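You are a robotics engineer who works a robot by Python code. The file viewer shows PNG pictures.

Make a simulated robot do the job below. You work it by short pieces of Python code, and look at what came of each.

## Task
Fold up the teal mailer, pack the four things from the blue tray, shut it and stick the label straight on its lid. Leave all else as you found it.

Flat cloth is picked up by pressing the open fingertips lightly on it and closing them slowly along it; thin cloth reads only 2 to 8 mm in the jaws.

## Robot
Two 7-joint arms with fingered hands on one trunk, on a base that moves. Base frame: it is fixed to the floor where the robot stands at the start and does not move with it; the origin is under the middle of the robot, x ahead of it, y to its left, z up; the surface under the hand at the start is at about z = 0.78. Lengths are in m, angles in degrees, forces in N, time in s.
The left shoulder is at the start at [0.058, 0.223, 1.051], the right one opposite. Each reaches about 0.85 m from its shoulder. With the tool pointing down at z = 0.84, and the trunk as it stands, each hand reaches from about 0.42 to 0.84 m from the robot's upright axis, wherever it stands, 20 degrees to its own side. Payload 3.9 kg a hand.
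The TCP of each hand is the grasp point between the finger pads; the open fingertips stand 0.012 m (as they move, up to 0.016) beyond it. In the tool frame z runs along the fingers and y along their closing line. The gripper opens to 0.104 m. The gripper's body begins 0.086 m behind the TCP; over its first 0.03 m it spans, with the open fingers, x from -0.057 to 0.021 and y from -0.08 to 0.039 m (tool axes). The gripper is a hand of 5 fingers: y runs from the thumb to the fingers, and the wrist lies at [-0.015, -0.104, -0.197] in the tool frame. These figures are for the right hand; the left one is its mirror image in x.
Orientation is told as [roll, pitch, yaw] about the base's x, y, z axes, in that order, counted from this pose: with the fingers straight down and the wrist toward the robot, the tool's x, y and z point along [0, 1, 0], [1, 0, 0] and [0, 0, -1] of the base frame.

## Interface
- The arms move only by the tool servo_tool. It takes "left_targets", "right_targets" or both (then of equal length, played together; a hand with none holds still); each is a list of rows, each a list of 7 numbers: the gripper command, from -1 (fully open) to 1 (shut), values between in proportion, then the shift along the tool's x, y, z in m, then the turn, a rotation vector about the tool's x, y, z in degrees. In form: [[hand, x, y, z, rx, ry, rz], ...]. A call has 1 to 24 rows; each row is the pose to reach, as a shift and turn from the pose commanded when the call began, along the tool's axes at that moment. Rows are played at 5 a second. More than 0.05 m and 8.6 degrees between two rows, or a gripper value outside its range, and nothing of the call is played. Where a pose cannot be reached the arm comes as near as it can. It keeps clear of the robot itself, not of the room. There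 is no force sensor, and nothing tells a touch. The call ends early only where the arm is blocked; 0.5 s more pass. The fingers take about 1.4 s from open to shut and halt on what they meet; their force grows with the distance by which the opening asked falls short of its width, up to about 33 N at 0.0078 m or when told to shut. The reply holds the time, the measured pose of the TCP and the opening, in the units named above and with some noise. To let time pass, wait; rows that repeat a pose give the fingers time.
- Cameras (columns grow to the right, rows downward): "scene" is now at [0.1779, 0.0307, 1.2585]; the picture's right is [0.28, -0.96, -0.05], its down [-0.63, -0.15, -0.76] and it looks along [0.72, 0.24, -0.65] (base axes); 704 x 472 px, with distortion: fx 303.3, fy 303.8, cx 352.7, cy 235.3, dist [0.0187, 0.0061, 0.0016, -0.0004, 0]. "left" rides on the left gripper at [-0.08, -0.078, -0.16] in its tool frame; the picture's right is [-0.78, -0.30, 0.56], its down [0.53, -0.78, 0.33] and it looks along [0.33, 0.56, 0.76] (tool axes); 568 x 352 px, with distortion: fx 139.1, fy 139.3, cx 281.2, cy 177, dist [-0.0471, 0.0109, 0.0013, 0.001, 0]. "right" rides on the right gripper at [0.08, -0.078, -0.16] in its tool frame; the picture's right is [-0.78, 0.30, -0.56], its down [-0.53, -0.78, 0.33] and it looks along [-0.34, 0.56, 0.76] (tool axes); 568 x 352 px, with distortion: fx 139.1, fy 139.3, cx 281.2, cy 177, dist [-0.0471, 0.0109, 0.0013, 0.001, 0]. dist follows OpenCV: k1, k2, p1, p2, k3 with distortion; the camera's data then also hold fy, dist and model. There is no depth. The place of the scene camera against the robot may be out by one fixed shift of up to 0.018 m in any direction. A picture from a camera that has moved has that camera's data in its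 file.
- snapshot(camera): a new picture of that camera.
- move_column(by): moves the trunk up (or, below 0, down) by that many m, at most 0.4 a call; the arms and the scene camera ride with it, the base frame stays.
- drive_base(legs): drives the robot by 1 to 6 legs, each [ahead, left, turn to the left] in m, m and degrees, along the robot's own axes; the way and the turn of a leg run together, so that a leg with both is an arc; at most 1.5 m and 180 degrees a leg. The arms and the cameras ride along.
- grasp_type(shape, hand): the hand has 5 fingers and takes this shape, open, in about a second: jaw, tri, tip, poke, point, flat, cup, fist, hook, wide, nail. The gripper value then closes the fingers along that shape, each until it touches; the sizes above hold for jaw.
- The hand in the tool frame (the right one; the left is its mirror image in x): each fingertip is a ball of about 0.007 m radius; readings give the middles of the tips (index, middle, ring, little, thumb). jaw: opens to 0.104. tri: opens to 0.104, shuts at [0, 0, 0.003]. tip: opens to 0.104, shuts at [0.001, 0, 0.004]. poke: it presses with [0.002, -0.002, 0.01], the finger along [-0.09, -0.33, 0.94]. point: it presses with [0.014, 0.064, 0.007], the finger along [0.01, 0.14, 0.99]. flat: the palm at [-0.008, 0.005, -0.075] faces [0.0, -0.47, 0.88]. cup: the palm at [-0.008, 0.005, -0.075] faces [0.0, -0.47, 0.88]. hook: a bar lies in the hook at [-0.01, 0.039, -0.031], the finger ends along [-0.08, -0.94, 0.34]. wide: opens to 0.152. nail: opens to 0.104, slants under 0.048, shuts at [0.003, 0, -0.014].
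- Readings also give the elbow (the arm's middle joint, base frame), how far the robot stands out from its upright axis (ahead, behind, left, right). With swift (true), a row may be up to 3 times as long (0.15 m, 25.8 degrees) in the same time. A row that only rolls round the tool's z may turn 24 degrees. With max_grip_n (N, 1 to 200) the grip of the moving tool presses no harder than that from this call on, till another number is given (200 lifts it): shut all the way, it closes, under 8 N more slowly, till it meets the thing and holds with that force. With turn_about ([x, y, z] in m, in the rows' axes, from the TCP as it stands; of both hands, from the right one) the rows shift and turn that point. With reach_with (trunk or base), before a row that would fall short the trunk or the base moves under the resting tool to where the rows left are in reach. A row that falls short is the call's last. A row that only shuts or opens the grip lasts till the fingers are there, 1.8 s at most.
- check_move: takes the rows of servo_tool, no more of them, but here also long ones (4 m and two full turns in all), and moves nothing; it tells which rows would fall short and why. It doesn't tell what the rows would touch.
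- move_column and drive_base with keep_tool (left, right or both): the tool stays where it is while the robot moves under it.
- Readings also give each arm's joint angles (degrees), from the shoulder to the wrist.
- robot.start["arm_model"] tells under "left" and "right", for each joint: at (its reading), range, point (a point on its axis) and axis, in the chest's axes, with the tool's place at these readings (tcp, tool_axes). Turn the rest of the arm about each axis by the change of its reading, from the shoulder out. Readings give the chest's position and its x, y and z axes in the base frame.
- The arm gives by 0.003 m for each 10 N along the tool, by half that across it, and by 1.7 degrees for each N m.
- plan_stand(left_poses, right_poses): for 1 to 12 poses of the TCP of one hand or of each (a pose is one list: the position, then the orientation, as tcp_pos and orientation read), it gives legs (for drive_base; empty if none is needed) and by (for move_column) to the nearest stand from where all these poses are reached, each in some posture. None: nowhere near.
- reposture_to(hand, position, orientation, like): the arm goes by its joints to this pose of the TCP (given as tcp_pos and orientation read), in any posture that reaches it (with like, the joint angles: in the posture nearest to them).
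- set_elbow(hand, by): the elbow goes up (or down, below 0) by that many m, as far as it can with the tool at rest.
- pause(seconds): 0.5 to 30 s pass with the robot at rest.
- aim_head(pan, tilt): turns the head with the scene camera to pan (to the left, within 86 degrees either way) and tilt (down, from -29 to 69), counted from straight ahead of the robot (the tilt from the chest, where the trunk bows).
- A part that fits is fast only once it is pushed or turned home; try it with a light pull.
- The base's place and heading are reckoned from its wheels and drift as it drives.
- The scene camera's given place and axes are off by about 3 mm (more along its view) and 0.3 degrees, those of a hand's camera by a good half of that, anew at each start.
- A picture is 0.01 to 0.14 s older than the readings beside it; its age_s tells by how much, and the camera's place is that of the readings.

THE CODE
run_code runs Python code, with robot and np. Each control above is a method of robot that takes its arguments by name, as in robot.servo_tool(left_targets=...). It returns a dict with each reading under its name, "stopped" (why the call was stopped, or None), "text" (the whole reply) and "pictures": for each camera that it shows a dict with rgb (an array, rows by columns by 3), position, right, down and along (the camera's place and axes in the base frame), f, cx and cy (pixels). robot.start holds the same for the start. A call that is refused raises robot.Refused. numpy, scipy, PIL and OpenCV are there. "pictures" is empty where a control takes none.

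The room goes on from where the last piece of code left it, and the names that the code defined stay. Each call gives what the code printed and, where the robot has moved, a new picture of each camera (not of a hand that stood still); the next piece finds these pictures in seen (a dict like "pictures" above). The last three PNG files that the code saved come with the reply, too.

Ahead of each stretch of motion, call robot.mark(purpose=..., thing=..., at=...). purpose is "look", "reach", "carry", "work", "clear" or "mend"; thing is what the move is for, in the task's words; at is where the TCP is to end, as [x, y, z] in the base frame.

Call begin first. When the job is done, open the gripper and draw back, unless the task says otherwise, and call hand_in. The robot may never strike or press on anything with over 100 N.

Request:
begin()

```text
The code runs in /workdir/runs/start0.
time: 0.0
left_tcp_pos: [0.5278, 0.2864, 0.9566]
left_orientation: [0.0, 0.1, 0.0]
left_width: 0.1039
left_shape: jaw
left_fingertips: [[-0.0062, 0.0588, 0.0037], [0.0102, 0.0589, 0.004], [0.0279, 0.0596, -0.0001], [0.0429, 0.0571, -0.019], [-0.0002, -0.0584, 0.0019]]
left_joint angles: [63.7, 36.2, -14.1, 112.0, 43.2, -115.1, 26.5]
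left_elbow: [0.287, 0.4123, 0.9088]
right_tcp_pos: [0.4863, -0.0971, 0.9272]
right_orientation: [0.0, 0.1, 0.0]
right_width: 0.1035
right_shape: jaw
right_fingertips: [[0.0057, 0.057, 0.0026], [-0.0104, 0.0594, 0.004], [-0.028, 0.0584, -0.0004], [-0.0424, 0.0571, -0.0188], [0.0, -0.0583, 0.0011]]
right_joint angles: [77.2, 26.7, -48.7, 120.3, 44.8, -115.3, 63.2]
right_elbow: [0.3414, -0.3571, 0.9445]
trunk travel left (down, up): [-0.175, 0.216]
robot x, y, heading: [-0.0013, 0.002, 0.1]
stands out: [0.604, 0.423, 0.49, 0.431]
chest position: [0.0207, 0.0014, 1.0567]
chest axes: [[0.9857, -0.0001, -0.1687], [0.0, 1.0, -0.0007], [0.1687, 0.0007, 0.9857]]
head pan, tilt: [16.4, 31.2]
at 0 s; pictures: scene, right, left
```

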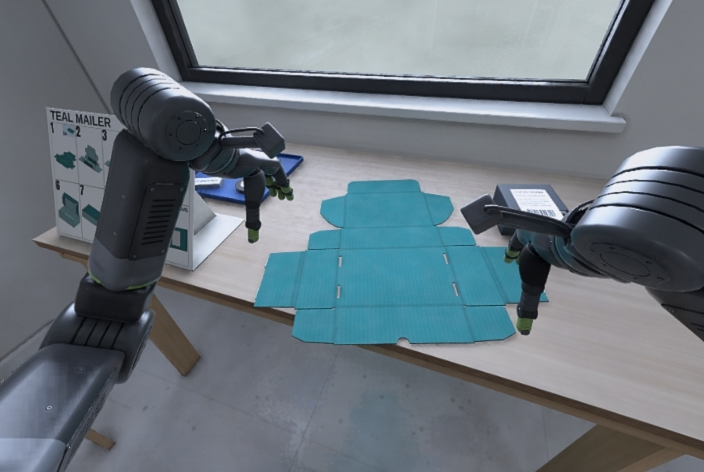

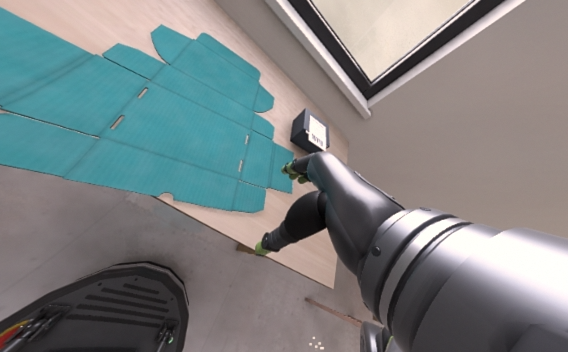

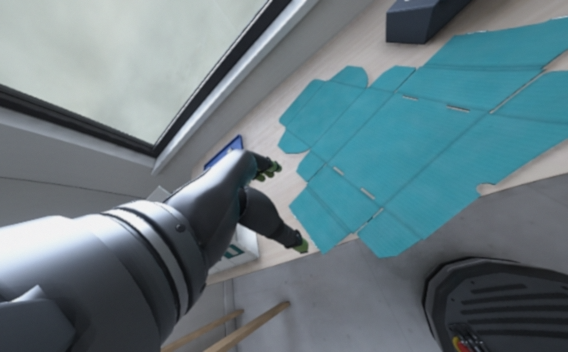

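```python
import cv2, json
from PIL import Image
print(robot.start.keys())
for k,v in robot.start['pictures'].items():
    print(k,{a:(b if a!='rgb' else b.shape) for a,b in v.items()})
print(json.dumps(robot.start['arm_model'],default=lambda x: np.asarray(x).tolist()))
def save(p,name,box=None,s=3):
    im=Image.fromarray(p['rgb'] if isinstance(p,dict) else p)
    if box: im=im.crop(box)
    im=im.resize((int(im.width*s),int(im.height*s)),Image.LANCZOS)
    im.save(name)
P0=robot.start['pictures']
save(P0['scene'],'a.png',(230,150,590,370),4)
save(P0['scene'],'b.png',(20,80,330,300),4)
print([m for m in dir(robot) if not m.startswith('_')])
```

```text
dict_keys(['stopped', 'text', 'time', 'left_tcp_pos', 'left_orientation', 'left_width', 'left_shape', 'left_fingertips', 'left_joint angles', 'left_elbow', 'right_tcp_pos', 'right_orientation', 'right_width', 'right_shape', 'right_fingertips', 'right_joint angles', 'right_elbow', 'trunk travel left (down, up)', 'robot x, y, heading', 'stands out', 'chest position', 'chest axes', 'head pan, tilt', 'pictures', 'arm_model'])
scene {'position': array([0.1779, 0.0307, 1.2585]), 'right': array([ 0.2789, -0.9592, -0.0471]), 'down': array([-0.6337, -0.147 , -0.7595]), 'along': array([ 0.7215,  0.2417, -0.6488]), 'f': 303.3, 'cx': 352.7, 'cy': 235.3, 'fy': 303.8, 'dist': array([ 0.0187,  0.0061,  0.0016, -0.0004,  0.    ]), 'model': 'radial', 'age_s': 0.113, 'rgb': (472, 704, 3)}
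right {'position': array([ 0.4095, -0.018 ,  1.087 ]), 'right': array([ 0.2954, -0.7764,  0.5568]), 'down': array([-0.778 , -0.5337, -0.3315]), 'along': array([ 0.5545, -0.3354, -0.7616]), 'f': 139.1, 'cx': 281.2, 'cy': 177.0, 'fy': 139.3, 'dist': array([-0.0471,  0.0109,  0.0013,  0.001 ,  0.    ]), 'model': 'radial', 'age_s': 0.108, 'rgb': (352, 568, 3)}
left {'position': array([0.4509, 0.2076, 1.1184]), 'right': array([-0.2945, -0.7772, -0.5562]), 'down': array([-0.7782,  0.5328, -0.3325]), 'along': array([ 0.5548,  0.3349, -0.7616]), 'f': 139.1, 'cx': 281.2, 'cy': 177.0, 'fy': 139.3, 'dist': array([-0.0471,  0.0109,  0.0013,  0.001 ,  0.    ]), 'model': 'radial', 'age_s': 0.111, 'rgb': (352, 568, 3)}
{"left": {"at": [63.67, 36.25, -14.15, 112.0, 43.17, -115.1, 26.52], "range": [[-66.0, 170.0], [-23.0, 147.0], [-147.0, 147.0], [2.0, 144.0], [-164.0, 164.0], [-115.0, 115.0], [-172.0, 172.0]], "point": [[0.0376, 0.1528, 0.0004], [0.0376, 0.2223, 0.0005], [0.1087, 0.2805, -0.0345], [0.2858, 0.4122, -0.0999], [0.3272, 0.3825, -0.0153], [0.3778, 0.2993, 0.1658], [0.4179, 0.2993, 0.1281]], "axis": [[0.0001, -1.0, -0.0007], [0.4416, -0.0005, 0.8972], [-0.7235, -0.5916, 0.3558], [0.4065, -0.7817, -0.473], [-0.2463, 0.4048, -0.8806], [-0.3055, -0.8947, -0.3259], [-0.7285, -0.0008, 0.685]], "slides": [false, false, false, false, false, false, false], "tcp": [0.5142, 0.2844, -0.0109], "tool_axes": [[-0.0005, 1.0, 0.0007], [0.9855, 0.0004, 0.1696], [0.1696, 0.0007, -0.9855]]}, "right": {"at": [77.23, 26.67, -48.74, 120.32, 44.84, -115.34, 63.16], "range": [[-66.0, 170.0], [-23.0, 147.0], [-147.0, 147.0], [2.0, 144.0], [-164.0, 164.0], [-115.0, 115.0], [-172.0, 172.0]], "point": [[0.0376, -0.1542, 0.0002], [0.0376, -0.2238, 0.0002], [0.1233, -0.2679, -0.0191], [0.3328, -0.3573, -0.0526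], [0.3496, -0.2803, 0.007], [0.3431, -0.1145, 0.1285], [0.3831, -0.1145, 0.0908]], "axis": [[0.0001, -1.0, -0.0007], [-0.2188, 0.0006, -0.9758], [0.872, -0.4486, -0.1958], [-0.1243, -0.5899, 0.7979], [-0.0315, 0.8061, 0.591], [0.6111, -0.4524, 0.6495], [0.7283, -0.0001, -0.6853]], "slides": [false, false, false, false, false, false, false], "tcp": [0.4794, -0.0995, -0.0482], "tool_axes": [[0.0007, 1.0, 0.0006], [0.9856, -0.0008, 0.1692], [0.1692, 0.0005, -0.9856]]}}
['Refused', 'start']
at 0 s; pictures: a.png, b.png
```

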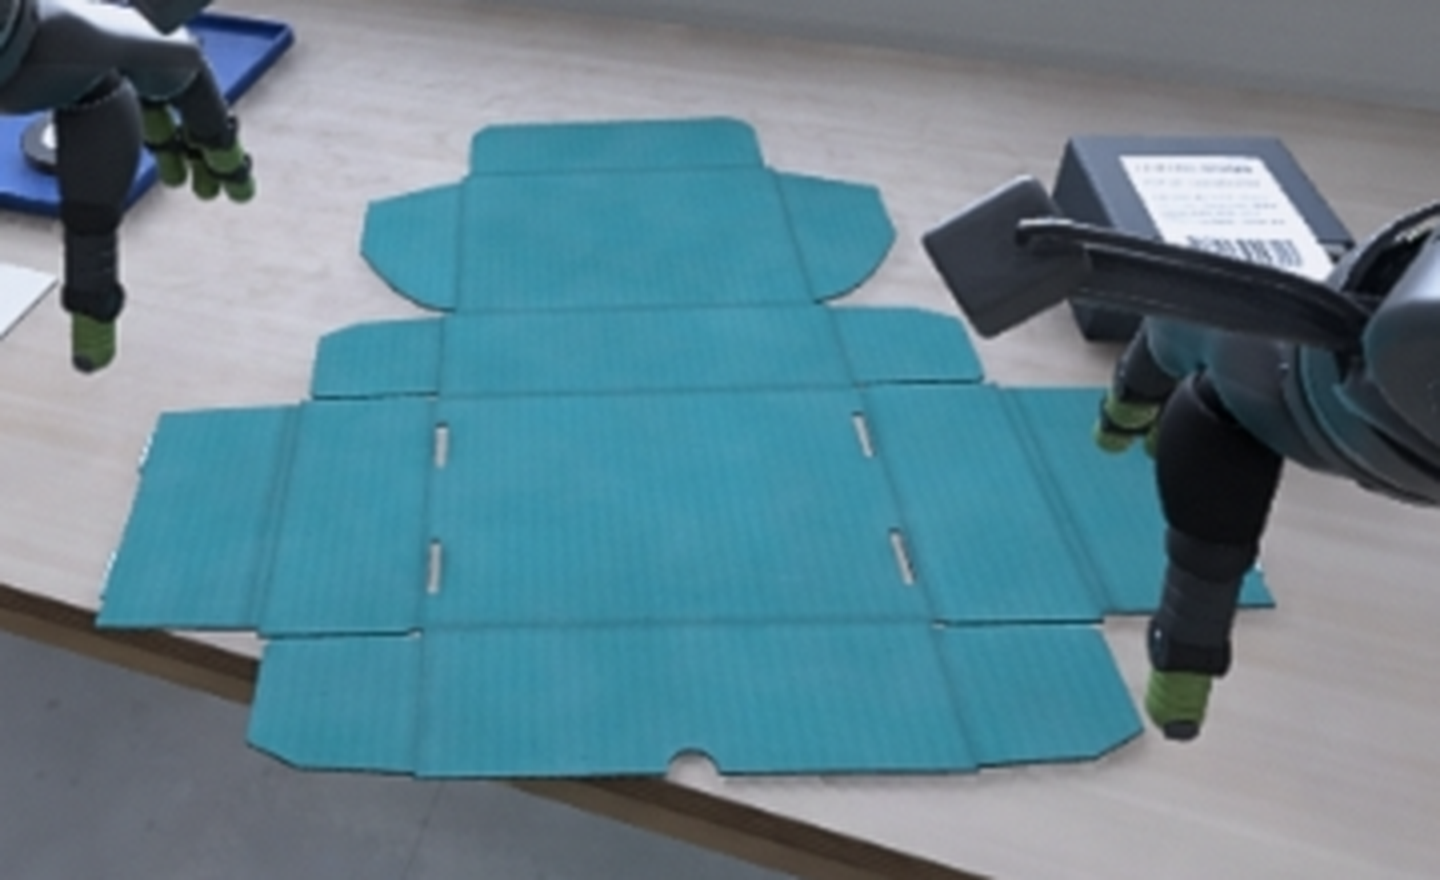

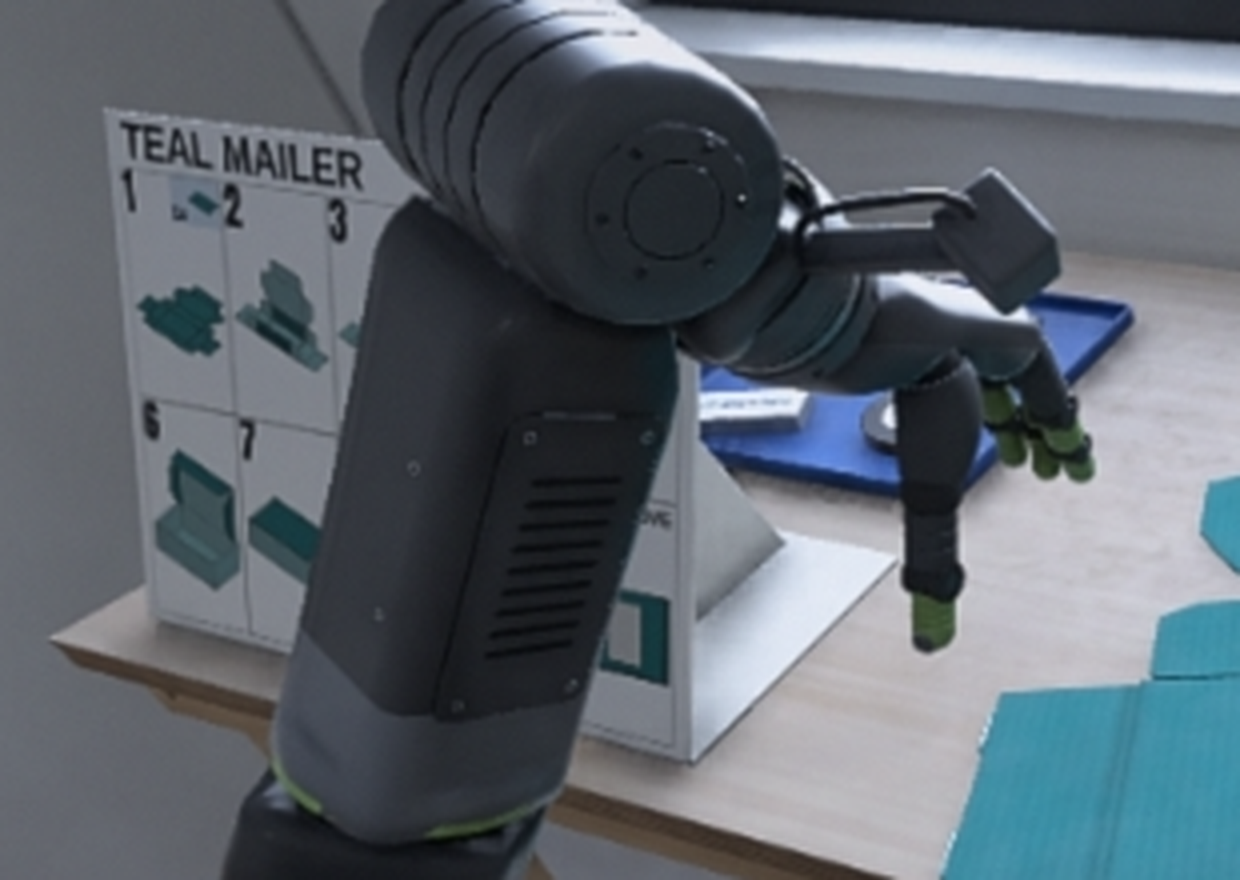

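```python
from scipy.spatial.transform import Rotation as Rot
def KD(p):
    return np.array([[p['f'],0,p['cx']],[0,p.get('fy',p['f']),p['cy']],[0,0,1.]]), np.array(p.get('dist',np.zeros(5)),float)
def CR(p): return np.array([p['right'],p['down'],p['along']],float)
def ray(p,u,v):
    K,D=KD(p)
    n=cv2.undistortPointsIter(np.array([[[u,v]]],float),K,D,None,None,(cv2.TERM_CRITERIA_COUNT|cv2.TERM_CRITERIA_EPS,100,1e-9))[0,0]
    d=CR(p).T@np.array([n[0],n[1],1.]); return d/np.linalg.norm(d)
def bp(p,u,v,z=0.78):
    d=ray(p,u,v); o=np.array(p['position']); return o+d*(z-o[2])/d[2]
def proj(p,X):
    X=np.atleast_2d(np.array(X,float)); K,D=KD(p)
    c=(X-np.array(p['position']))@CR(p).T
    z=np.maximum(c[:,2],1e-3); x=c[:,0]/z; y=c[:,1]/z; r2=x*x+y*y
    k=1+D[0]*r2+D[1]*r2*r2+D[4]*r2**3
    xd=x*k+2*D[2]*x*y+D[3]*(r2+2*x*x); yd=y*k+D[2]*(r2+2*y*y)+2*D[3]*x*y
    out=np.stack([K[0,0]*xd+K[0,2],K[1,1]*yd+K[1,2]],1)
    out[c[:,2]<1e-3]=-1e4
    return out
def ortho(p,name,x0,x1,y0,y1,z=0.78,res=0.0007,grid=0.05):
    xs=np.arange(x1,x0,-res); ys=np.arange(y1,y0,-res)
    Y,X=np.meshgrid(ys,xs)
    uv=proj(p,np.stack([X.ravel(),Y.ravel(),np.full(X.size,z)],1)).astype(np.float32)
    im=cv2.remap(p['rgb'],uv[:,0].reshape(X.shape),uv[:,1].reshape(X.shape),cv2.INTER_CUBIC)
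    im=np.ascontiguousarray(im)
    if grid:
        for x in np.arange(np.ceil(x0/grid)*grid,x1,grid):
            r=int(round((x1-x)/res)); cv2.line(im,(0,r),(14,r),(255,255,0),1); cv2.putText(im,'%.2f'%x,(16,r+4),0,0.4,(255,255,0),1)
            for y in np.arange(np.ceil(y0/grid)*grid,y1,grid):
                c=int(round((y1-y)/res)); cv2.drawMarker(im,(c,r),(255,0,0),cv2.MARKER_CROSS,5,1)
        for y in np.arange(np.ceil(y0/grid)*grid,y1,grid):
            c=int(round((y1-y)/res)); cv2.putText(im,'%.2f'%y,(c-15,12),0,0.4,(255,255,0),1)
    if name: Image.fromarray(im).save(name)
    return im
def tri(obs):
    A=np.zeros((3,3));b=np.zeros(3)
    for p,u,v in obs:
        d=ray(p,u,v);M=np.eye(3)-np.outer(d,d);A+=M;b+=M@np.array(p['position'])
    X=np.linalg.solve(A,b)
    return X,[np.round(proj(p,X)[0]-[u,v],1).tolist() for p,u,v in obs]
ortho(P0['scene'],'a.png',0.3,1.05,-0.4,0.6,res=0.0008)
ortho(P0['right'],'b.png',0.3,1.05,-0.4,0.6,res=0.0008)
ortho(P0['left'],'c.png',0.3,1.05,-0.4,0.6,res=0.0008)
```

```text
at 0 s; pictures: a.png, b.png, c.png
```

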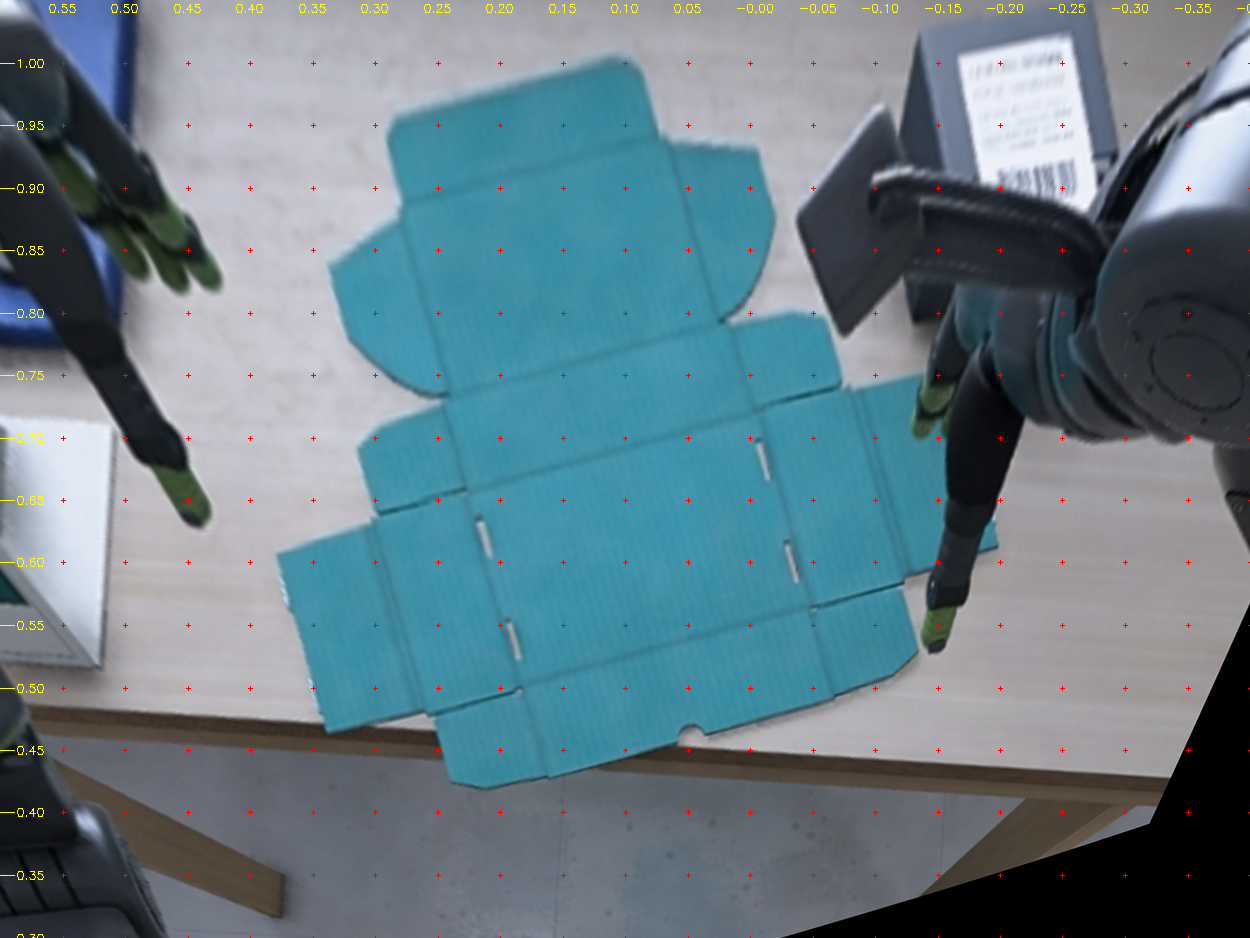

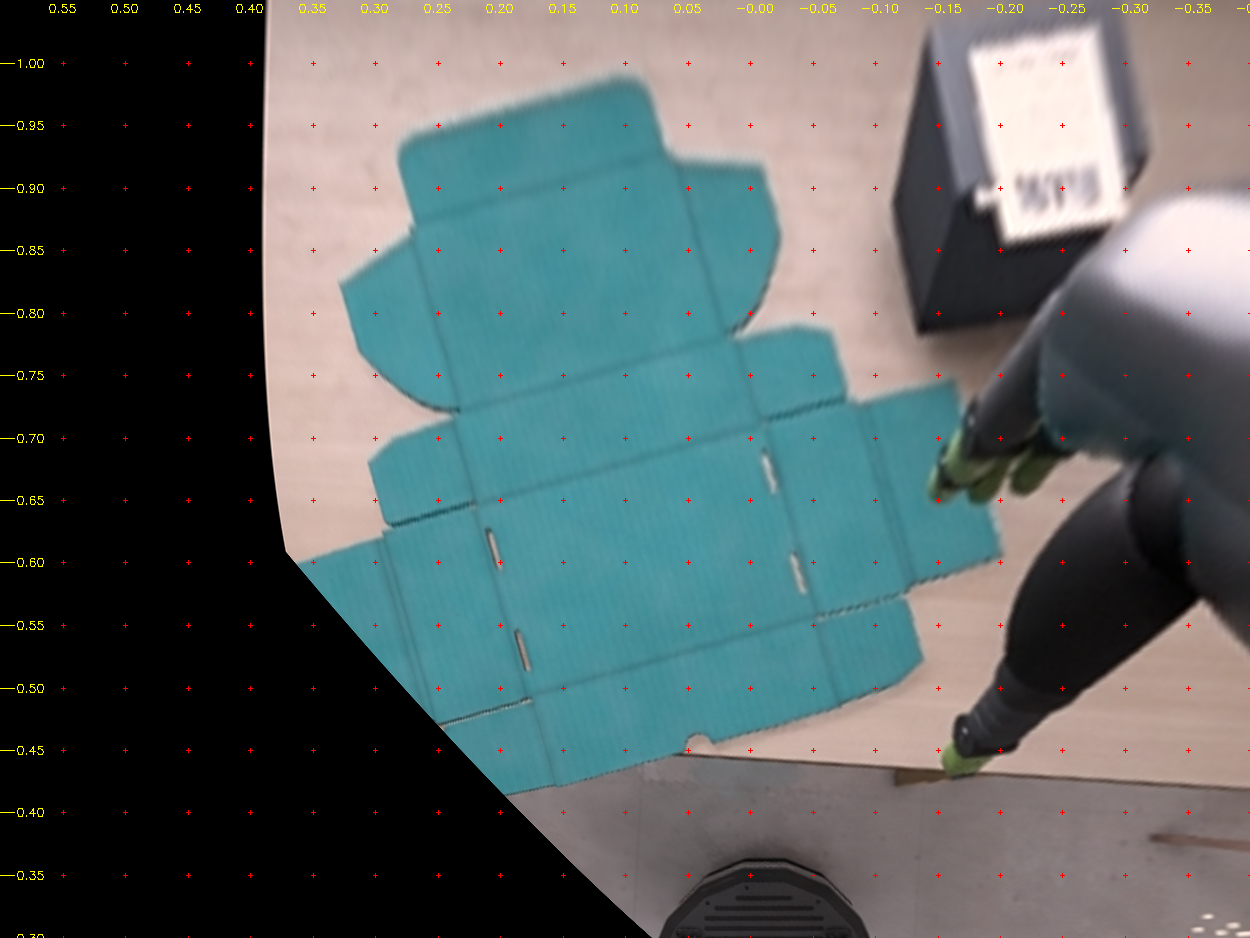

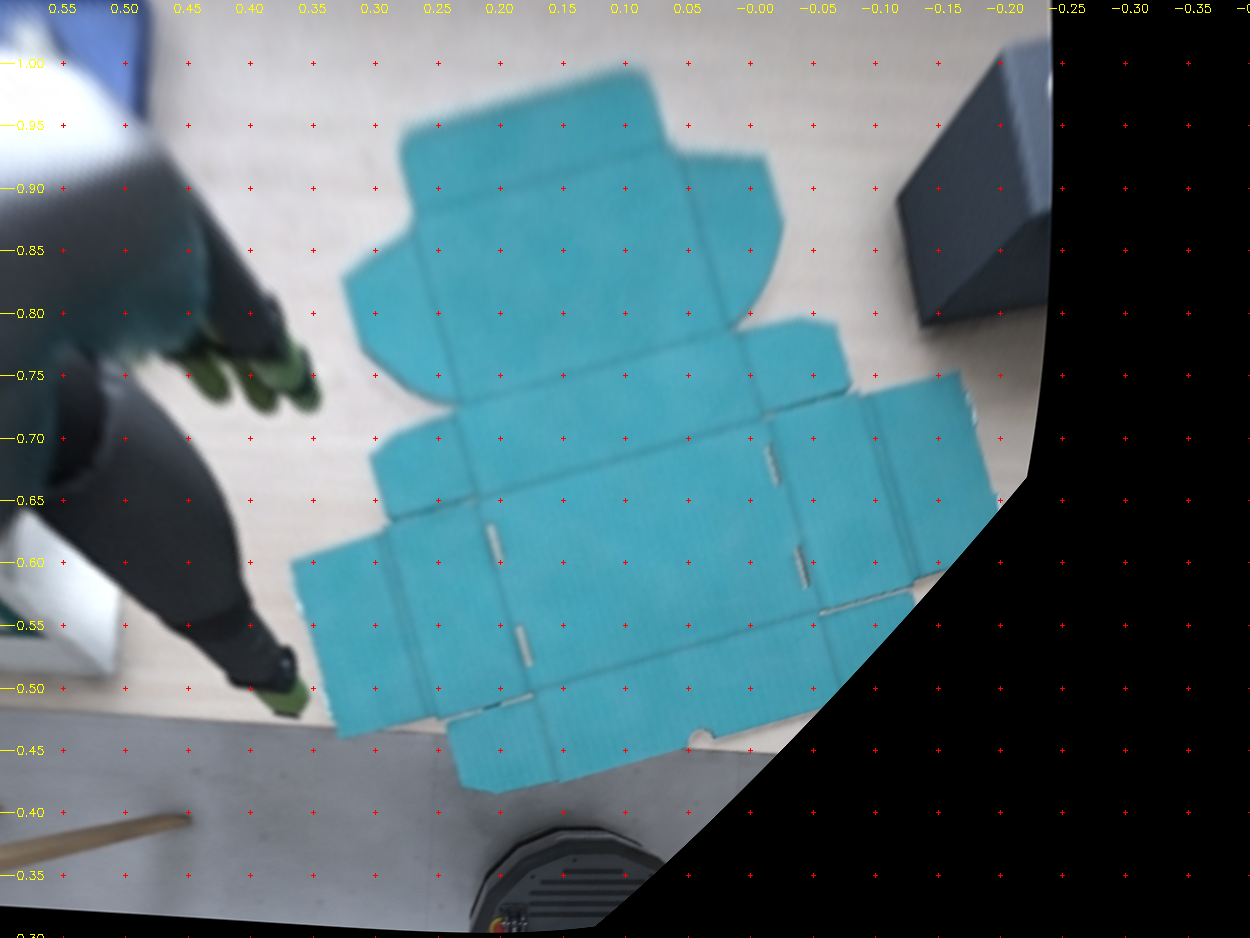

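```python
class Fr:
    def __init__(s,x,y,yaw,z=0.78):
        s.o=np.array([x,y,z]); s.yaw=yaw; s.R=Rot.from_euler('z',yaw,degrees=True).as_matrix()
    def w(s,p): return np.array(p,float)@s.R.T+s.o
    def l(s,p): return (np.array(p,float)-s.o)@s.R
def orthoF(p,F,name,x0,x1,y0,y1,z=0.0,res=0.0005,grid=0.05):
    xs=np.arange(x1,x0,-res); ys=np.arange(y1,y0,-res)
    Y,X=np.meshgrid(ys,xs)
    uv=proj(p,F.w(np.stack([X.ravel(),Y.ravel(),np.full(X.size,z)],1))).astype(np.float32)
    im=np.ascontiguousarray(cv2.remap(p['rgb'],uv[:,0].reshape(X.shape),uv[:,1].reshape(X.shape),cv2.INTER_CUBIC))
    if grid:
        for x in np.arange(np.ceil(x0/grid)*grid,x1,grid):
            r=int(round((x1-x)/res)); cv2.putText(im,'%.2f'%x,(2,r+4),0,0.4,(255,255,0),1)
            for y in np.arange(np.ceil(y0/grid)*grid,y1,grid):
                c=int(round((y1-y)/res)); cv2.drawMarker(im,(c,r),(255,0,0),cv2.MARKER_CROSS,5,1)
        for y in np.arange(np.ceil(y0/grid)*grid,y1,grid):
            c=int(round((y1-y)/res)); cv2.putText(im,'%.2f'%y,(c-15,12),0,0.4,(255,255,0),1)
    if name: Image.fromarray(im).save(name)
    return im
B=Fr(0.606,0.081,15.0)
for k,n in zip(['scene','right','left'],'abc'):
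    orthoF(P0[k],B,n+'.png',-0.2,0.42,-0.32,0.32)
```

```text
at 0 s; pictures: a.png, b.png, c.png
```

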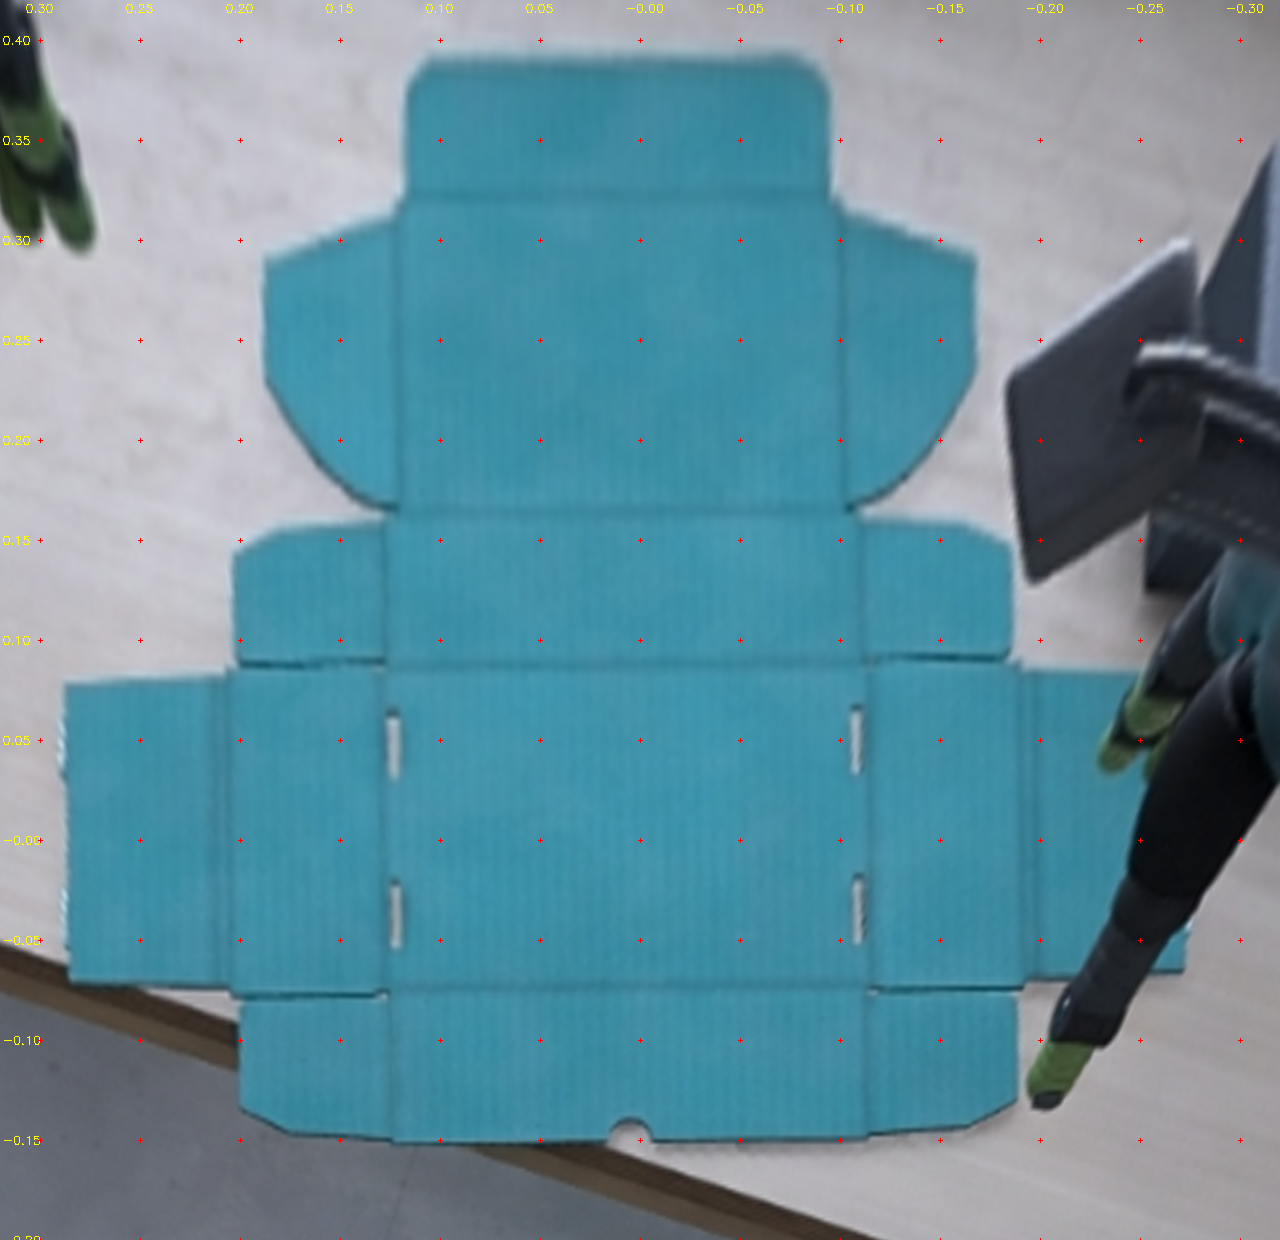

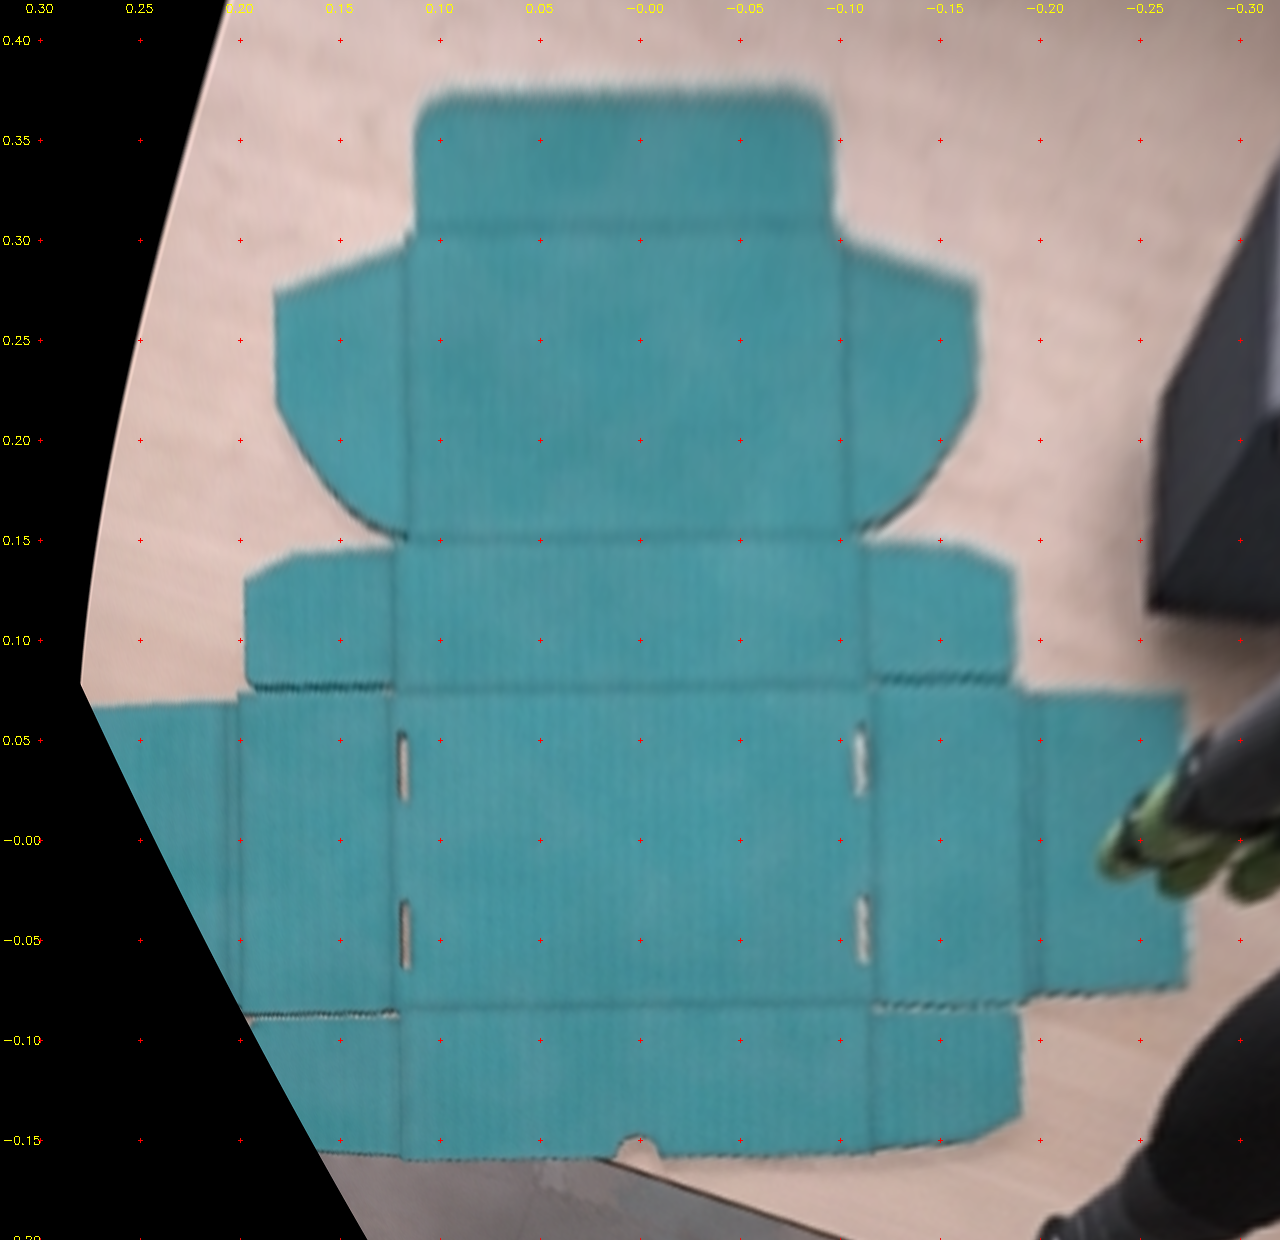

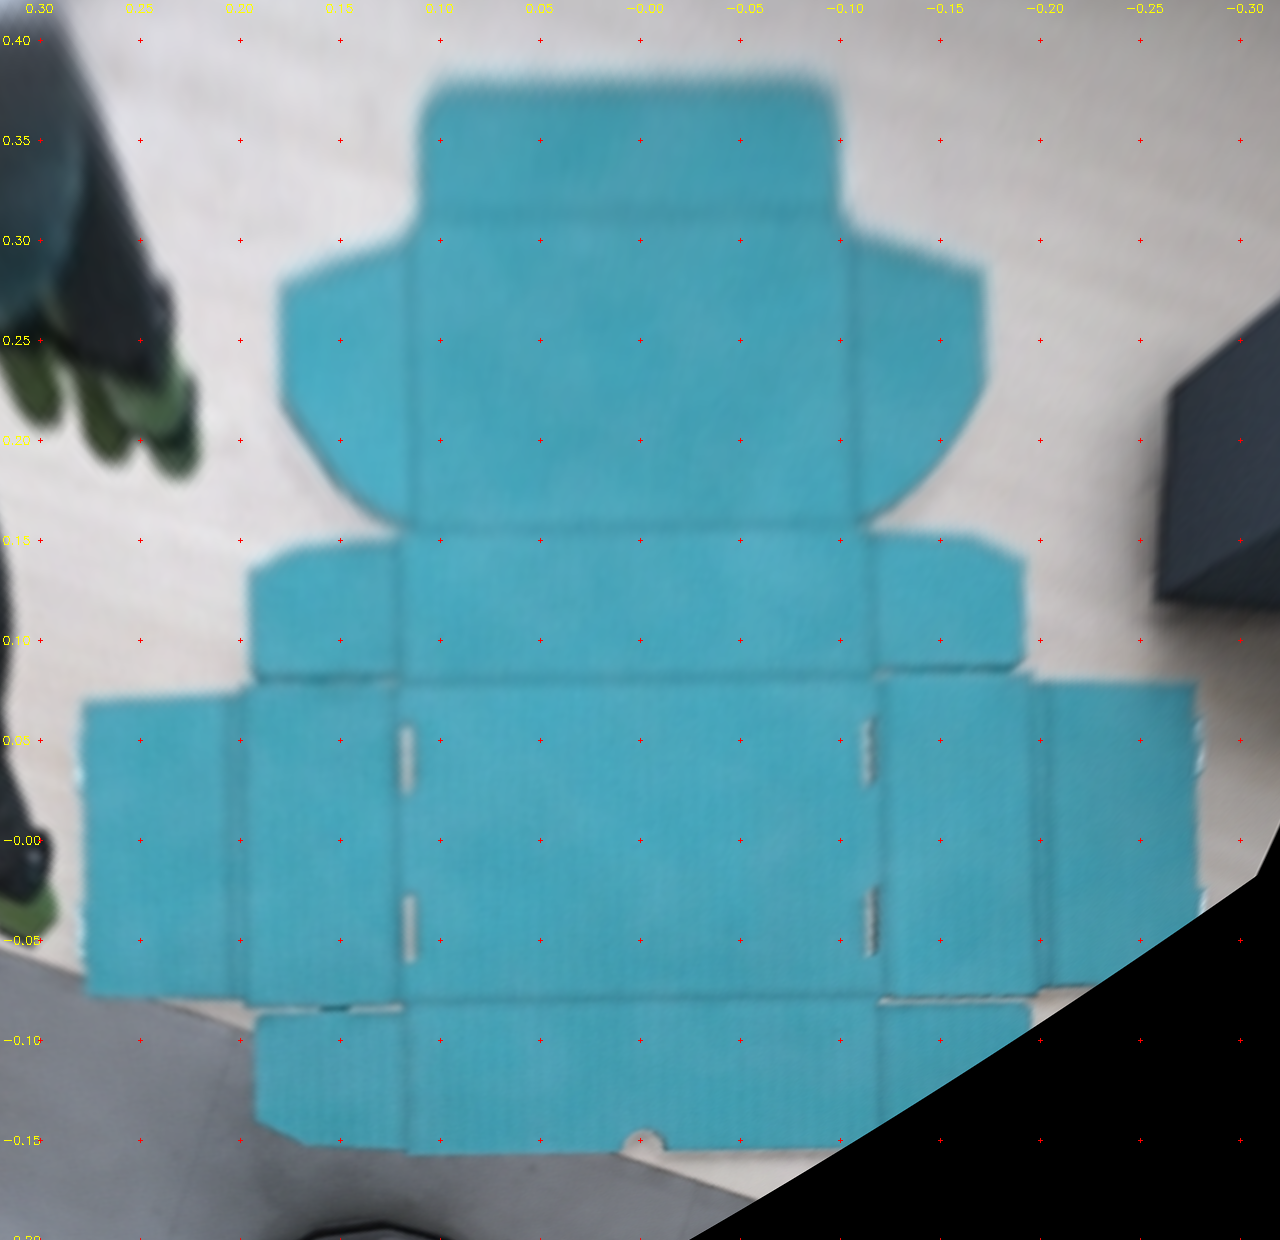

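```python
from scipy.optimize import least_squares
AM=robot.start['arm_model']
R0=np.array([[0,1,0],[1,0,0],[0,0,-1.]]).T
def ori2R(o): return Rot.from_euler('xyz',o,degrees=True).as_matrix()@R0
def R2ori(R): return Rot.from_matrix(R@R0.T).as_euler('xyz',degrees=True)
S=dict(robot.start)
def chest(st=None):
    st=st or S
    return np.array(st['chest position']),np.array(st['chest axes']).T
def rod(a,t):
    K=np.array([[0,-a[2],a[1]],[a[2],0,-a[0]],[-a[1],a[0],0]]); return np.eye(3)+np.sin(t)*K+(1-np.cos(t))*K@K
def fk(h,q,ch=None):
    m=AM[h]; cp,cR=ch or chest()
    R=np.eye(3); t=np.zeros(3); pts=[]
    for i in range(7):
        a=np.array(m['axis'][i]); a=a/np.linalg.norm(a); p=np.array(m['point'][i])
        pts.append(R@p+t)
        Ri=rod(a,np.radians(q[i]-m['at'][i]))
        t=R@(p-Ri@p)+t; R=R@Ri
    pos=R@np.array(m['tcp'])+t; Rt=R@np.array(m['tool_axes']).T
    return cR@pos+cp, cR@Rt, np.array(pts)@cR.T+cp
def ik(h,pos,R,q0,ch=None,w=0.0005,margin=3):
    rg=np.array(AM[h]['range']); lo=rg[:,0]+margin; hi=rg[:,1]-margin
    q0=np.clip(np.array(q0,float),lo+0.01,hi-0.01)
    def f(q):
        p,Rt,_=fk(h,q,ch)
        return np.r_[(p-pos)*10,Rot.from_matrix(Rt@R.T).as_rotvec()*2,w*(q-q0)*0.2]
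    r=least_squares(f,q0,bounds=(lo,hi),max_nfev=60)
    p,Rt,pts=fk(h,r.x,ch)
    return r.x,np.linalg.norm(p-pos),np.degrees(Rot.from_matrix(Rt@R.T).magnitude()),pts
for h in ['left','right']:
    p,R,pts=fk(h,S[h+'_joint angles']); print(h,p.round(4),R2ori(R).round(1)); print(pts.round(3))
save(P0['right'],'a.png',(235,135,365,265),8)
save(P0['scene'],'b.png',(225,160,305,250),10)
save(P0['scene'],'c.png',(490,220,560,345),8)
```

```text
left [0.5258 0.2854 0.9594] [-0.1 -0.1 -0. ]
[[0.058 0.154 1.051]
 [0.058 0.224 1.051]
 [0.122 0.282 1.004]
 [0.286 0.413 0.91 ]
 [0.341 0.384 0.986]
 [0.421 0.301 1.156]
 [0.454 0.301 1.113]]
right [ 0.4854 -0.0984  0.9284] [ 0.1 -0.1 -0.1]
[[ 0.058 -0.153  1.051]
 [ 0.058 -0.222  1.051]
 [ 0.139 -0.267  1.017]
 [ 0.34  -0.356  0.949]
 [ 0.366 -0.279  1.005]
 [ 0.381 -0.113  1.126]
 [ 0.414 -0.113  1.082]]
at 0 s; pictures: a.png, b.png, c.png
```

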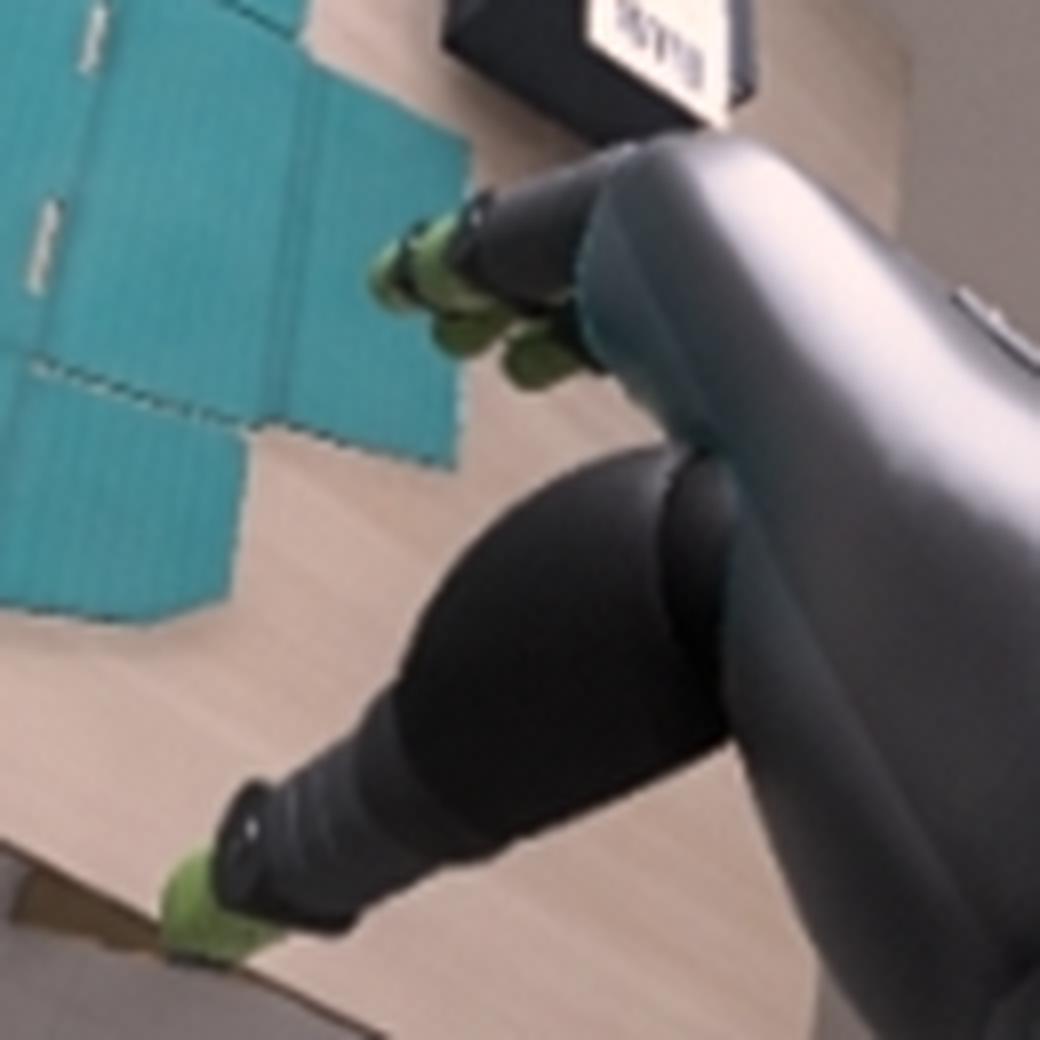

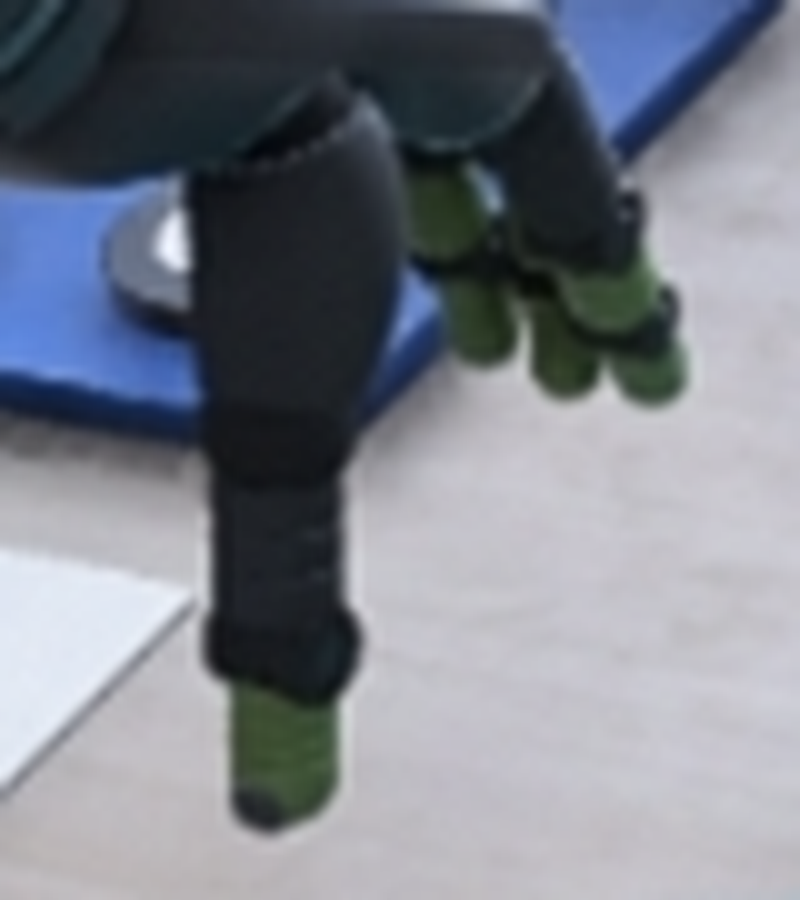

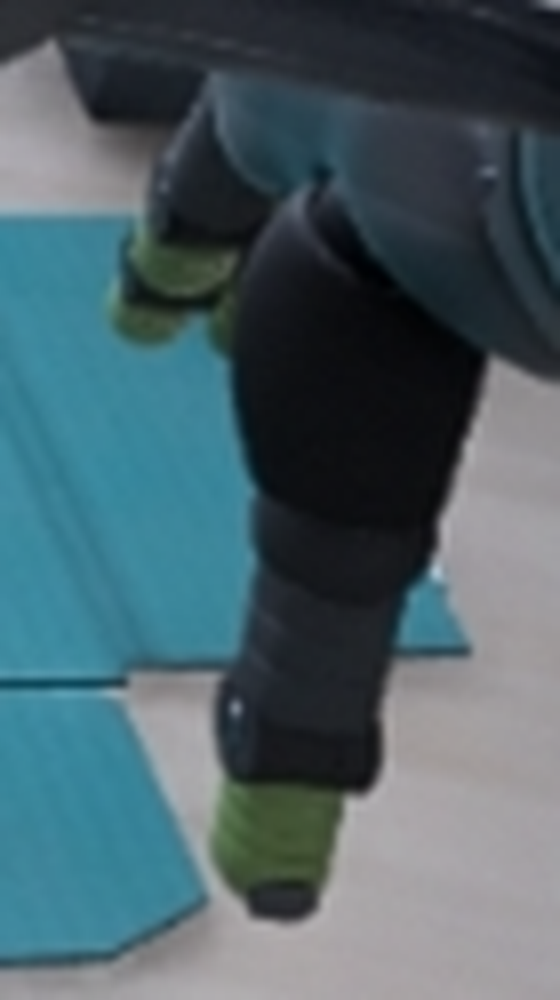

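```python
feat={'scene':{'sBL':(393,745),'sFL':(396,914),'sBR':(857,739),'sFR':(858,910),'notch':(629,1120),'FL':(393,1142),'FR':(868,1137),'liB':(66,686),'liF':(68,982),'ld':(265,260),'rd':(976,256),'re':(1017,1102),'riF':(1185,973)},
'right':{'sBL':(403,766),'sFL':(405,935),'sBR':(861,759),'sFR':(863,929),'notch':(638,1135),'FL':(403,1160),'FR':(873,1153),'ld':(274,293),'rd':(977,279),'re':(1022,1113),'riF':(1186,988)},
'left':{'sBL':(407,760),'sFL':(409,929),'sBR':(869,753),'sFR':(872,921),'notch':(643,1129),'FL':(408,1155),'liB':(82,704),'liF':(85,997),'ld':(279,289),'rd':(985,269)}}
obs={c:{k:proj(P0[c],B.w([0.42-v[1]*0.0005,0.32-v[0]*0.0005,0]))[0] for k,v in f.items()} for c,f in feat.items()}
names=list(feat['scene'])
def adj(p,dp,dr):
    q=dict(p); q['position']=np.array(p['position'])+dp; Rm=Rot.from_rotvec(dr).as_matrix()
    for k in ['right','down','along']: q[k]=Rm@np.array(p[k])
    return q
def tips(h,st=None):
    st=st or S
    return np.array(st[h+'_tcp_pos'])+np.array(st[h+'_fingertips'])@ori2R(st[h+'_orientation']).T
ft=[(tips('left')[4],(253.0,237.0)),(tips('right')[4],(523.2,327.6)),(tips('left')[0],(289.5,196.3)),(tips('right')[0],(508.3,258.0))]
for X,uv in ft: print(proj(P0['scene'],X)[0],uv)
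cams=['scene','right','left']
def res(x):
    r=[]
    for i,c in enumerate(cams):
        dp=x[6*i:6*i+3];dr=x[6*i+3:6*i+6]
        p=adj(P0[c],dp,dr)
        r+=list(dp/(0.01 if c=='scene' else 0.002))+list(np.degrees(dr)/(0.3 if c=='scene' else 0.22))
        for k,uv in obs[c].items():
            j=names.index(k); r+=list((proj(p,[x[19+2*j],x[20+2*j],x[18]])[0]-uv)/0.4)
        if c=='scene':
            for X,uv in ft: r+=list((proj(p,X)[0]-uv)/1.2)
    return np.array(r)
x0=np.r_[np.zeros(18),0.783,np.concatenate([bp(P0['scene'],*obs['scene'][k])[:2] for k in names])]
r=least_squares(res,x0); x=r.x
cov=np.linalg.inv(r.jac.T@r.jac)
for i,c in enumerate(cams): print(c,x[6*i:6*i+3].round(4),np.degrees(x[6*i+3:6*i+6]).round(2))
print('z',x[18],np.sqrt(cov[18,18]),'cost',r.cost)
pts={k:np.r_[x[19+2*j:21+2*j],x[18]] for j,k in enumerate(names)}
c=np.mean([pts[k] for k in ['sBL','sFL','sBR','sFR']],0); d=pts['sBL']+pts['sFL']-pts['sBR']-pts['sFR']
yaw=np.degrees(np.arctan2(d[1],d[0]))-90
B=Fr(c[0],c[1],yaw); print(c,yaw)
for k in names: print(k,B.l(pts[k]).round(4))
CAL={c:(x[6*i:6*i+3].copy(),CR(P0[c])@x[6*i+3:6*i+6]) for i,c in enumerate(cams)}
```

```text
[255.8262543  240.78800268] (253.0, 237.0)
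[527.04116783 330.13804148] (523.2, 327.6)
[291.85623967 200.45406499] (289.5, 196.3)
[511.48389988 262.58848902] (508.3, 258.0)
scene [-0.0006 -0.0048 -0.0038] [-0.2   0.15  0.16]
right [0.0013 0.0004 0.0004] [-0.03 -0.02 -0.07]
left [-0.0012  0.0001 -0.0007] [ 0.15  0.07 -0.06]
z 0.7811394810077955 0.0027145530160974764 cost 7.323705966403278
[0.6027136  0.08316148 0.78113948] 15.805744705744388
sBL [0.0419 0.1143 0.0011]
sFL [-0.0419  0.1144  0.0011]
sBR [ 0.042  -0.1145  0.0011]
sFR [-0.042  -0.1143  0.0011]
notch [-1.434e-01  1.000e-04  1.100e-03]
FL [-0.1543  0.1171  0.0011]
FR [-0.154  -0.1175  0.0011]
liB [0.0722 0.2755 0.0011]
liF [-0.0734  0.2763  0.0011]
ld [0.2788 0.1748 0.0011]
rd [ 0.2801 -0.1755  0.0011]
re [-0.1365 -0.1919  0.0011]
riF [-0.0743 -0.2753  0.0011]
at 0 s; pictures: none, as the robot has not moved
```

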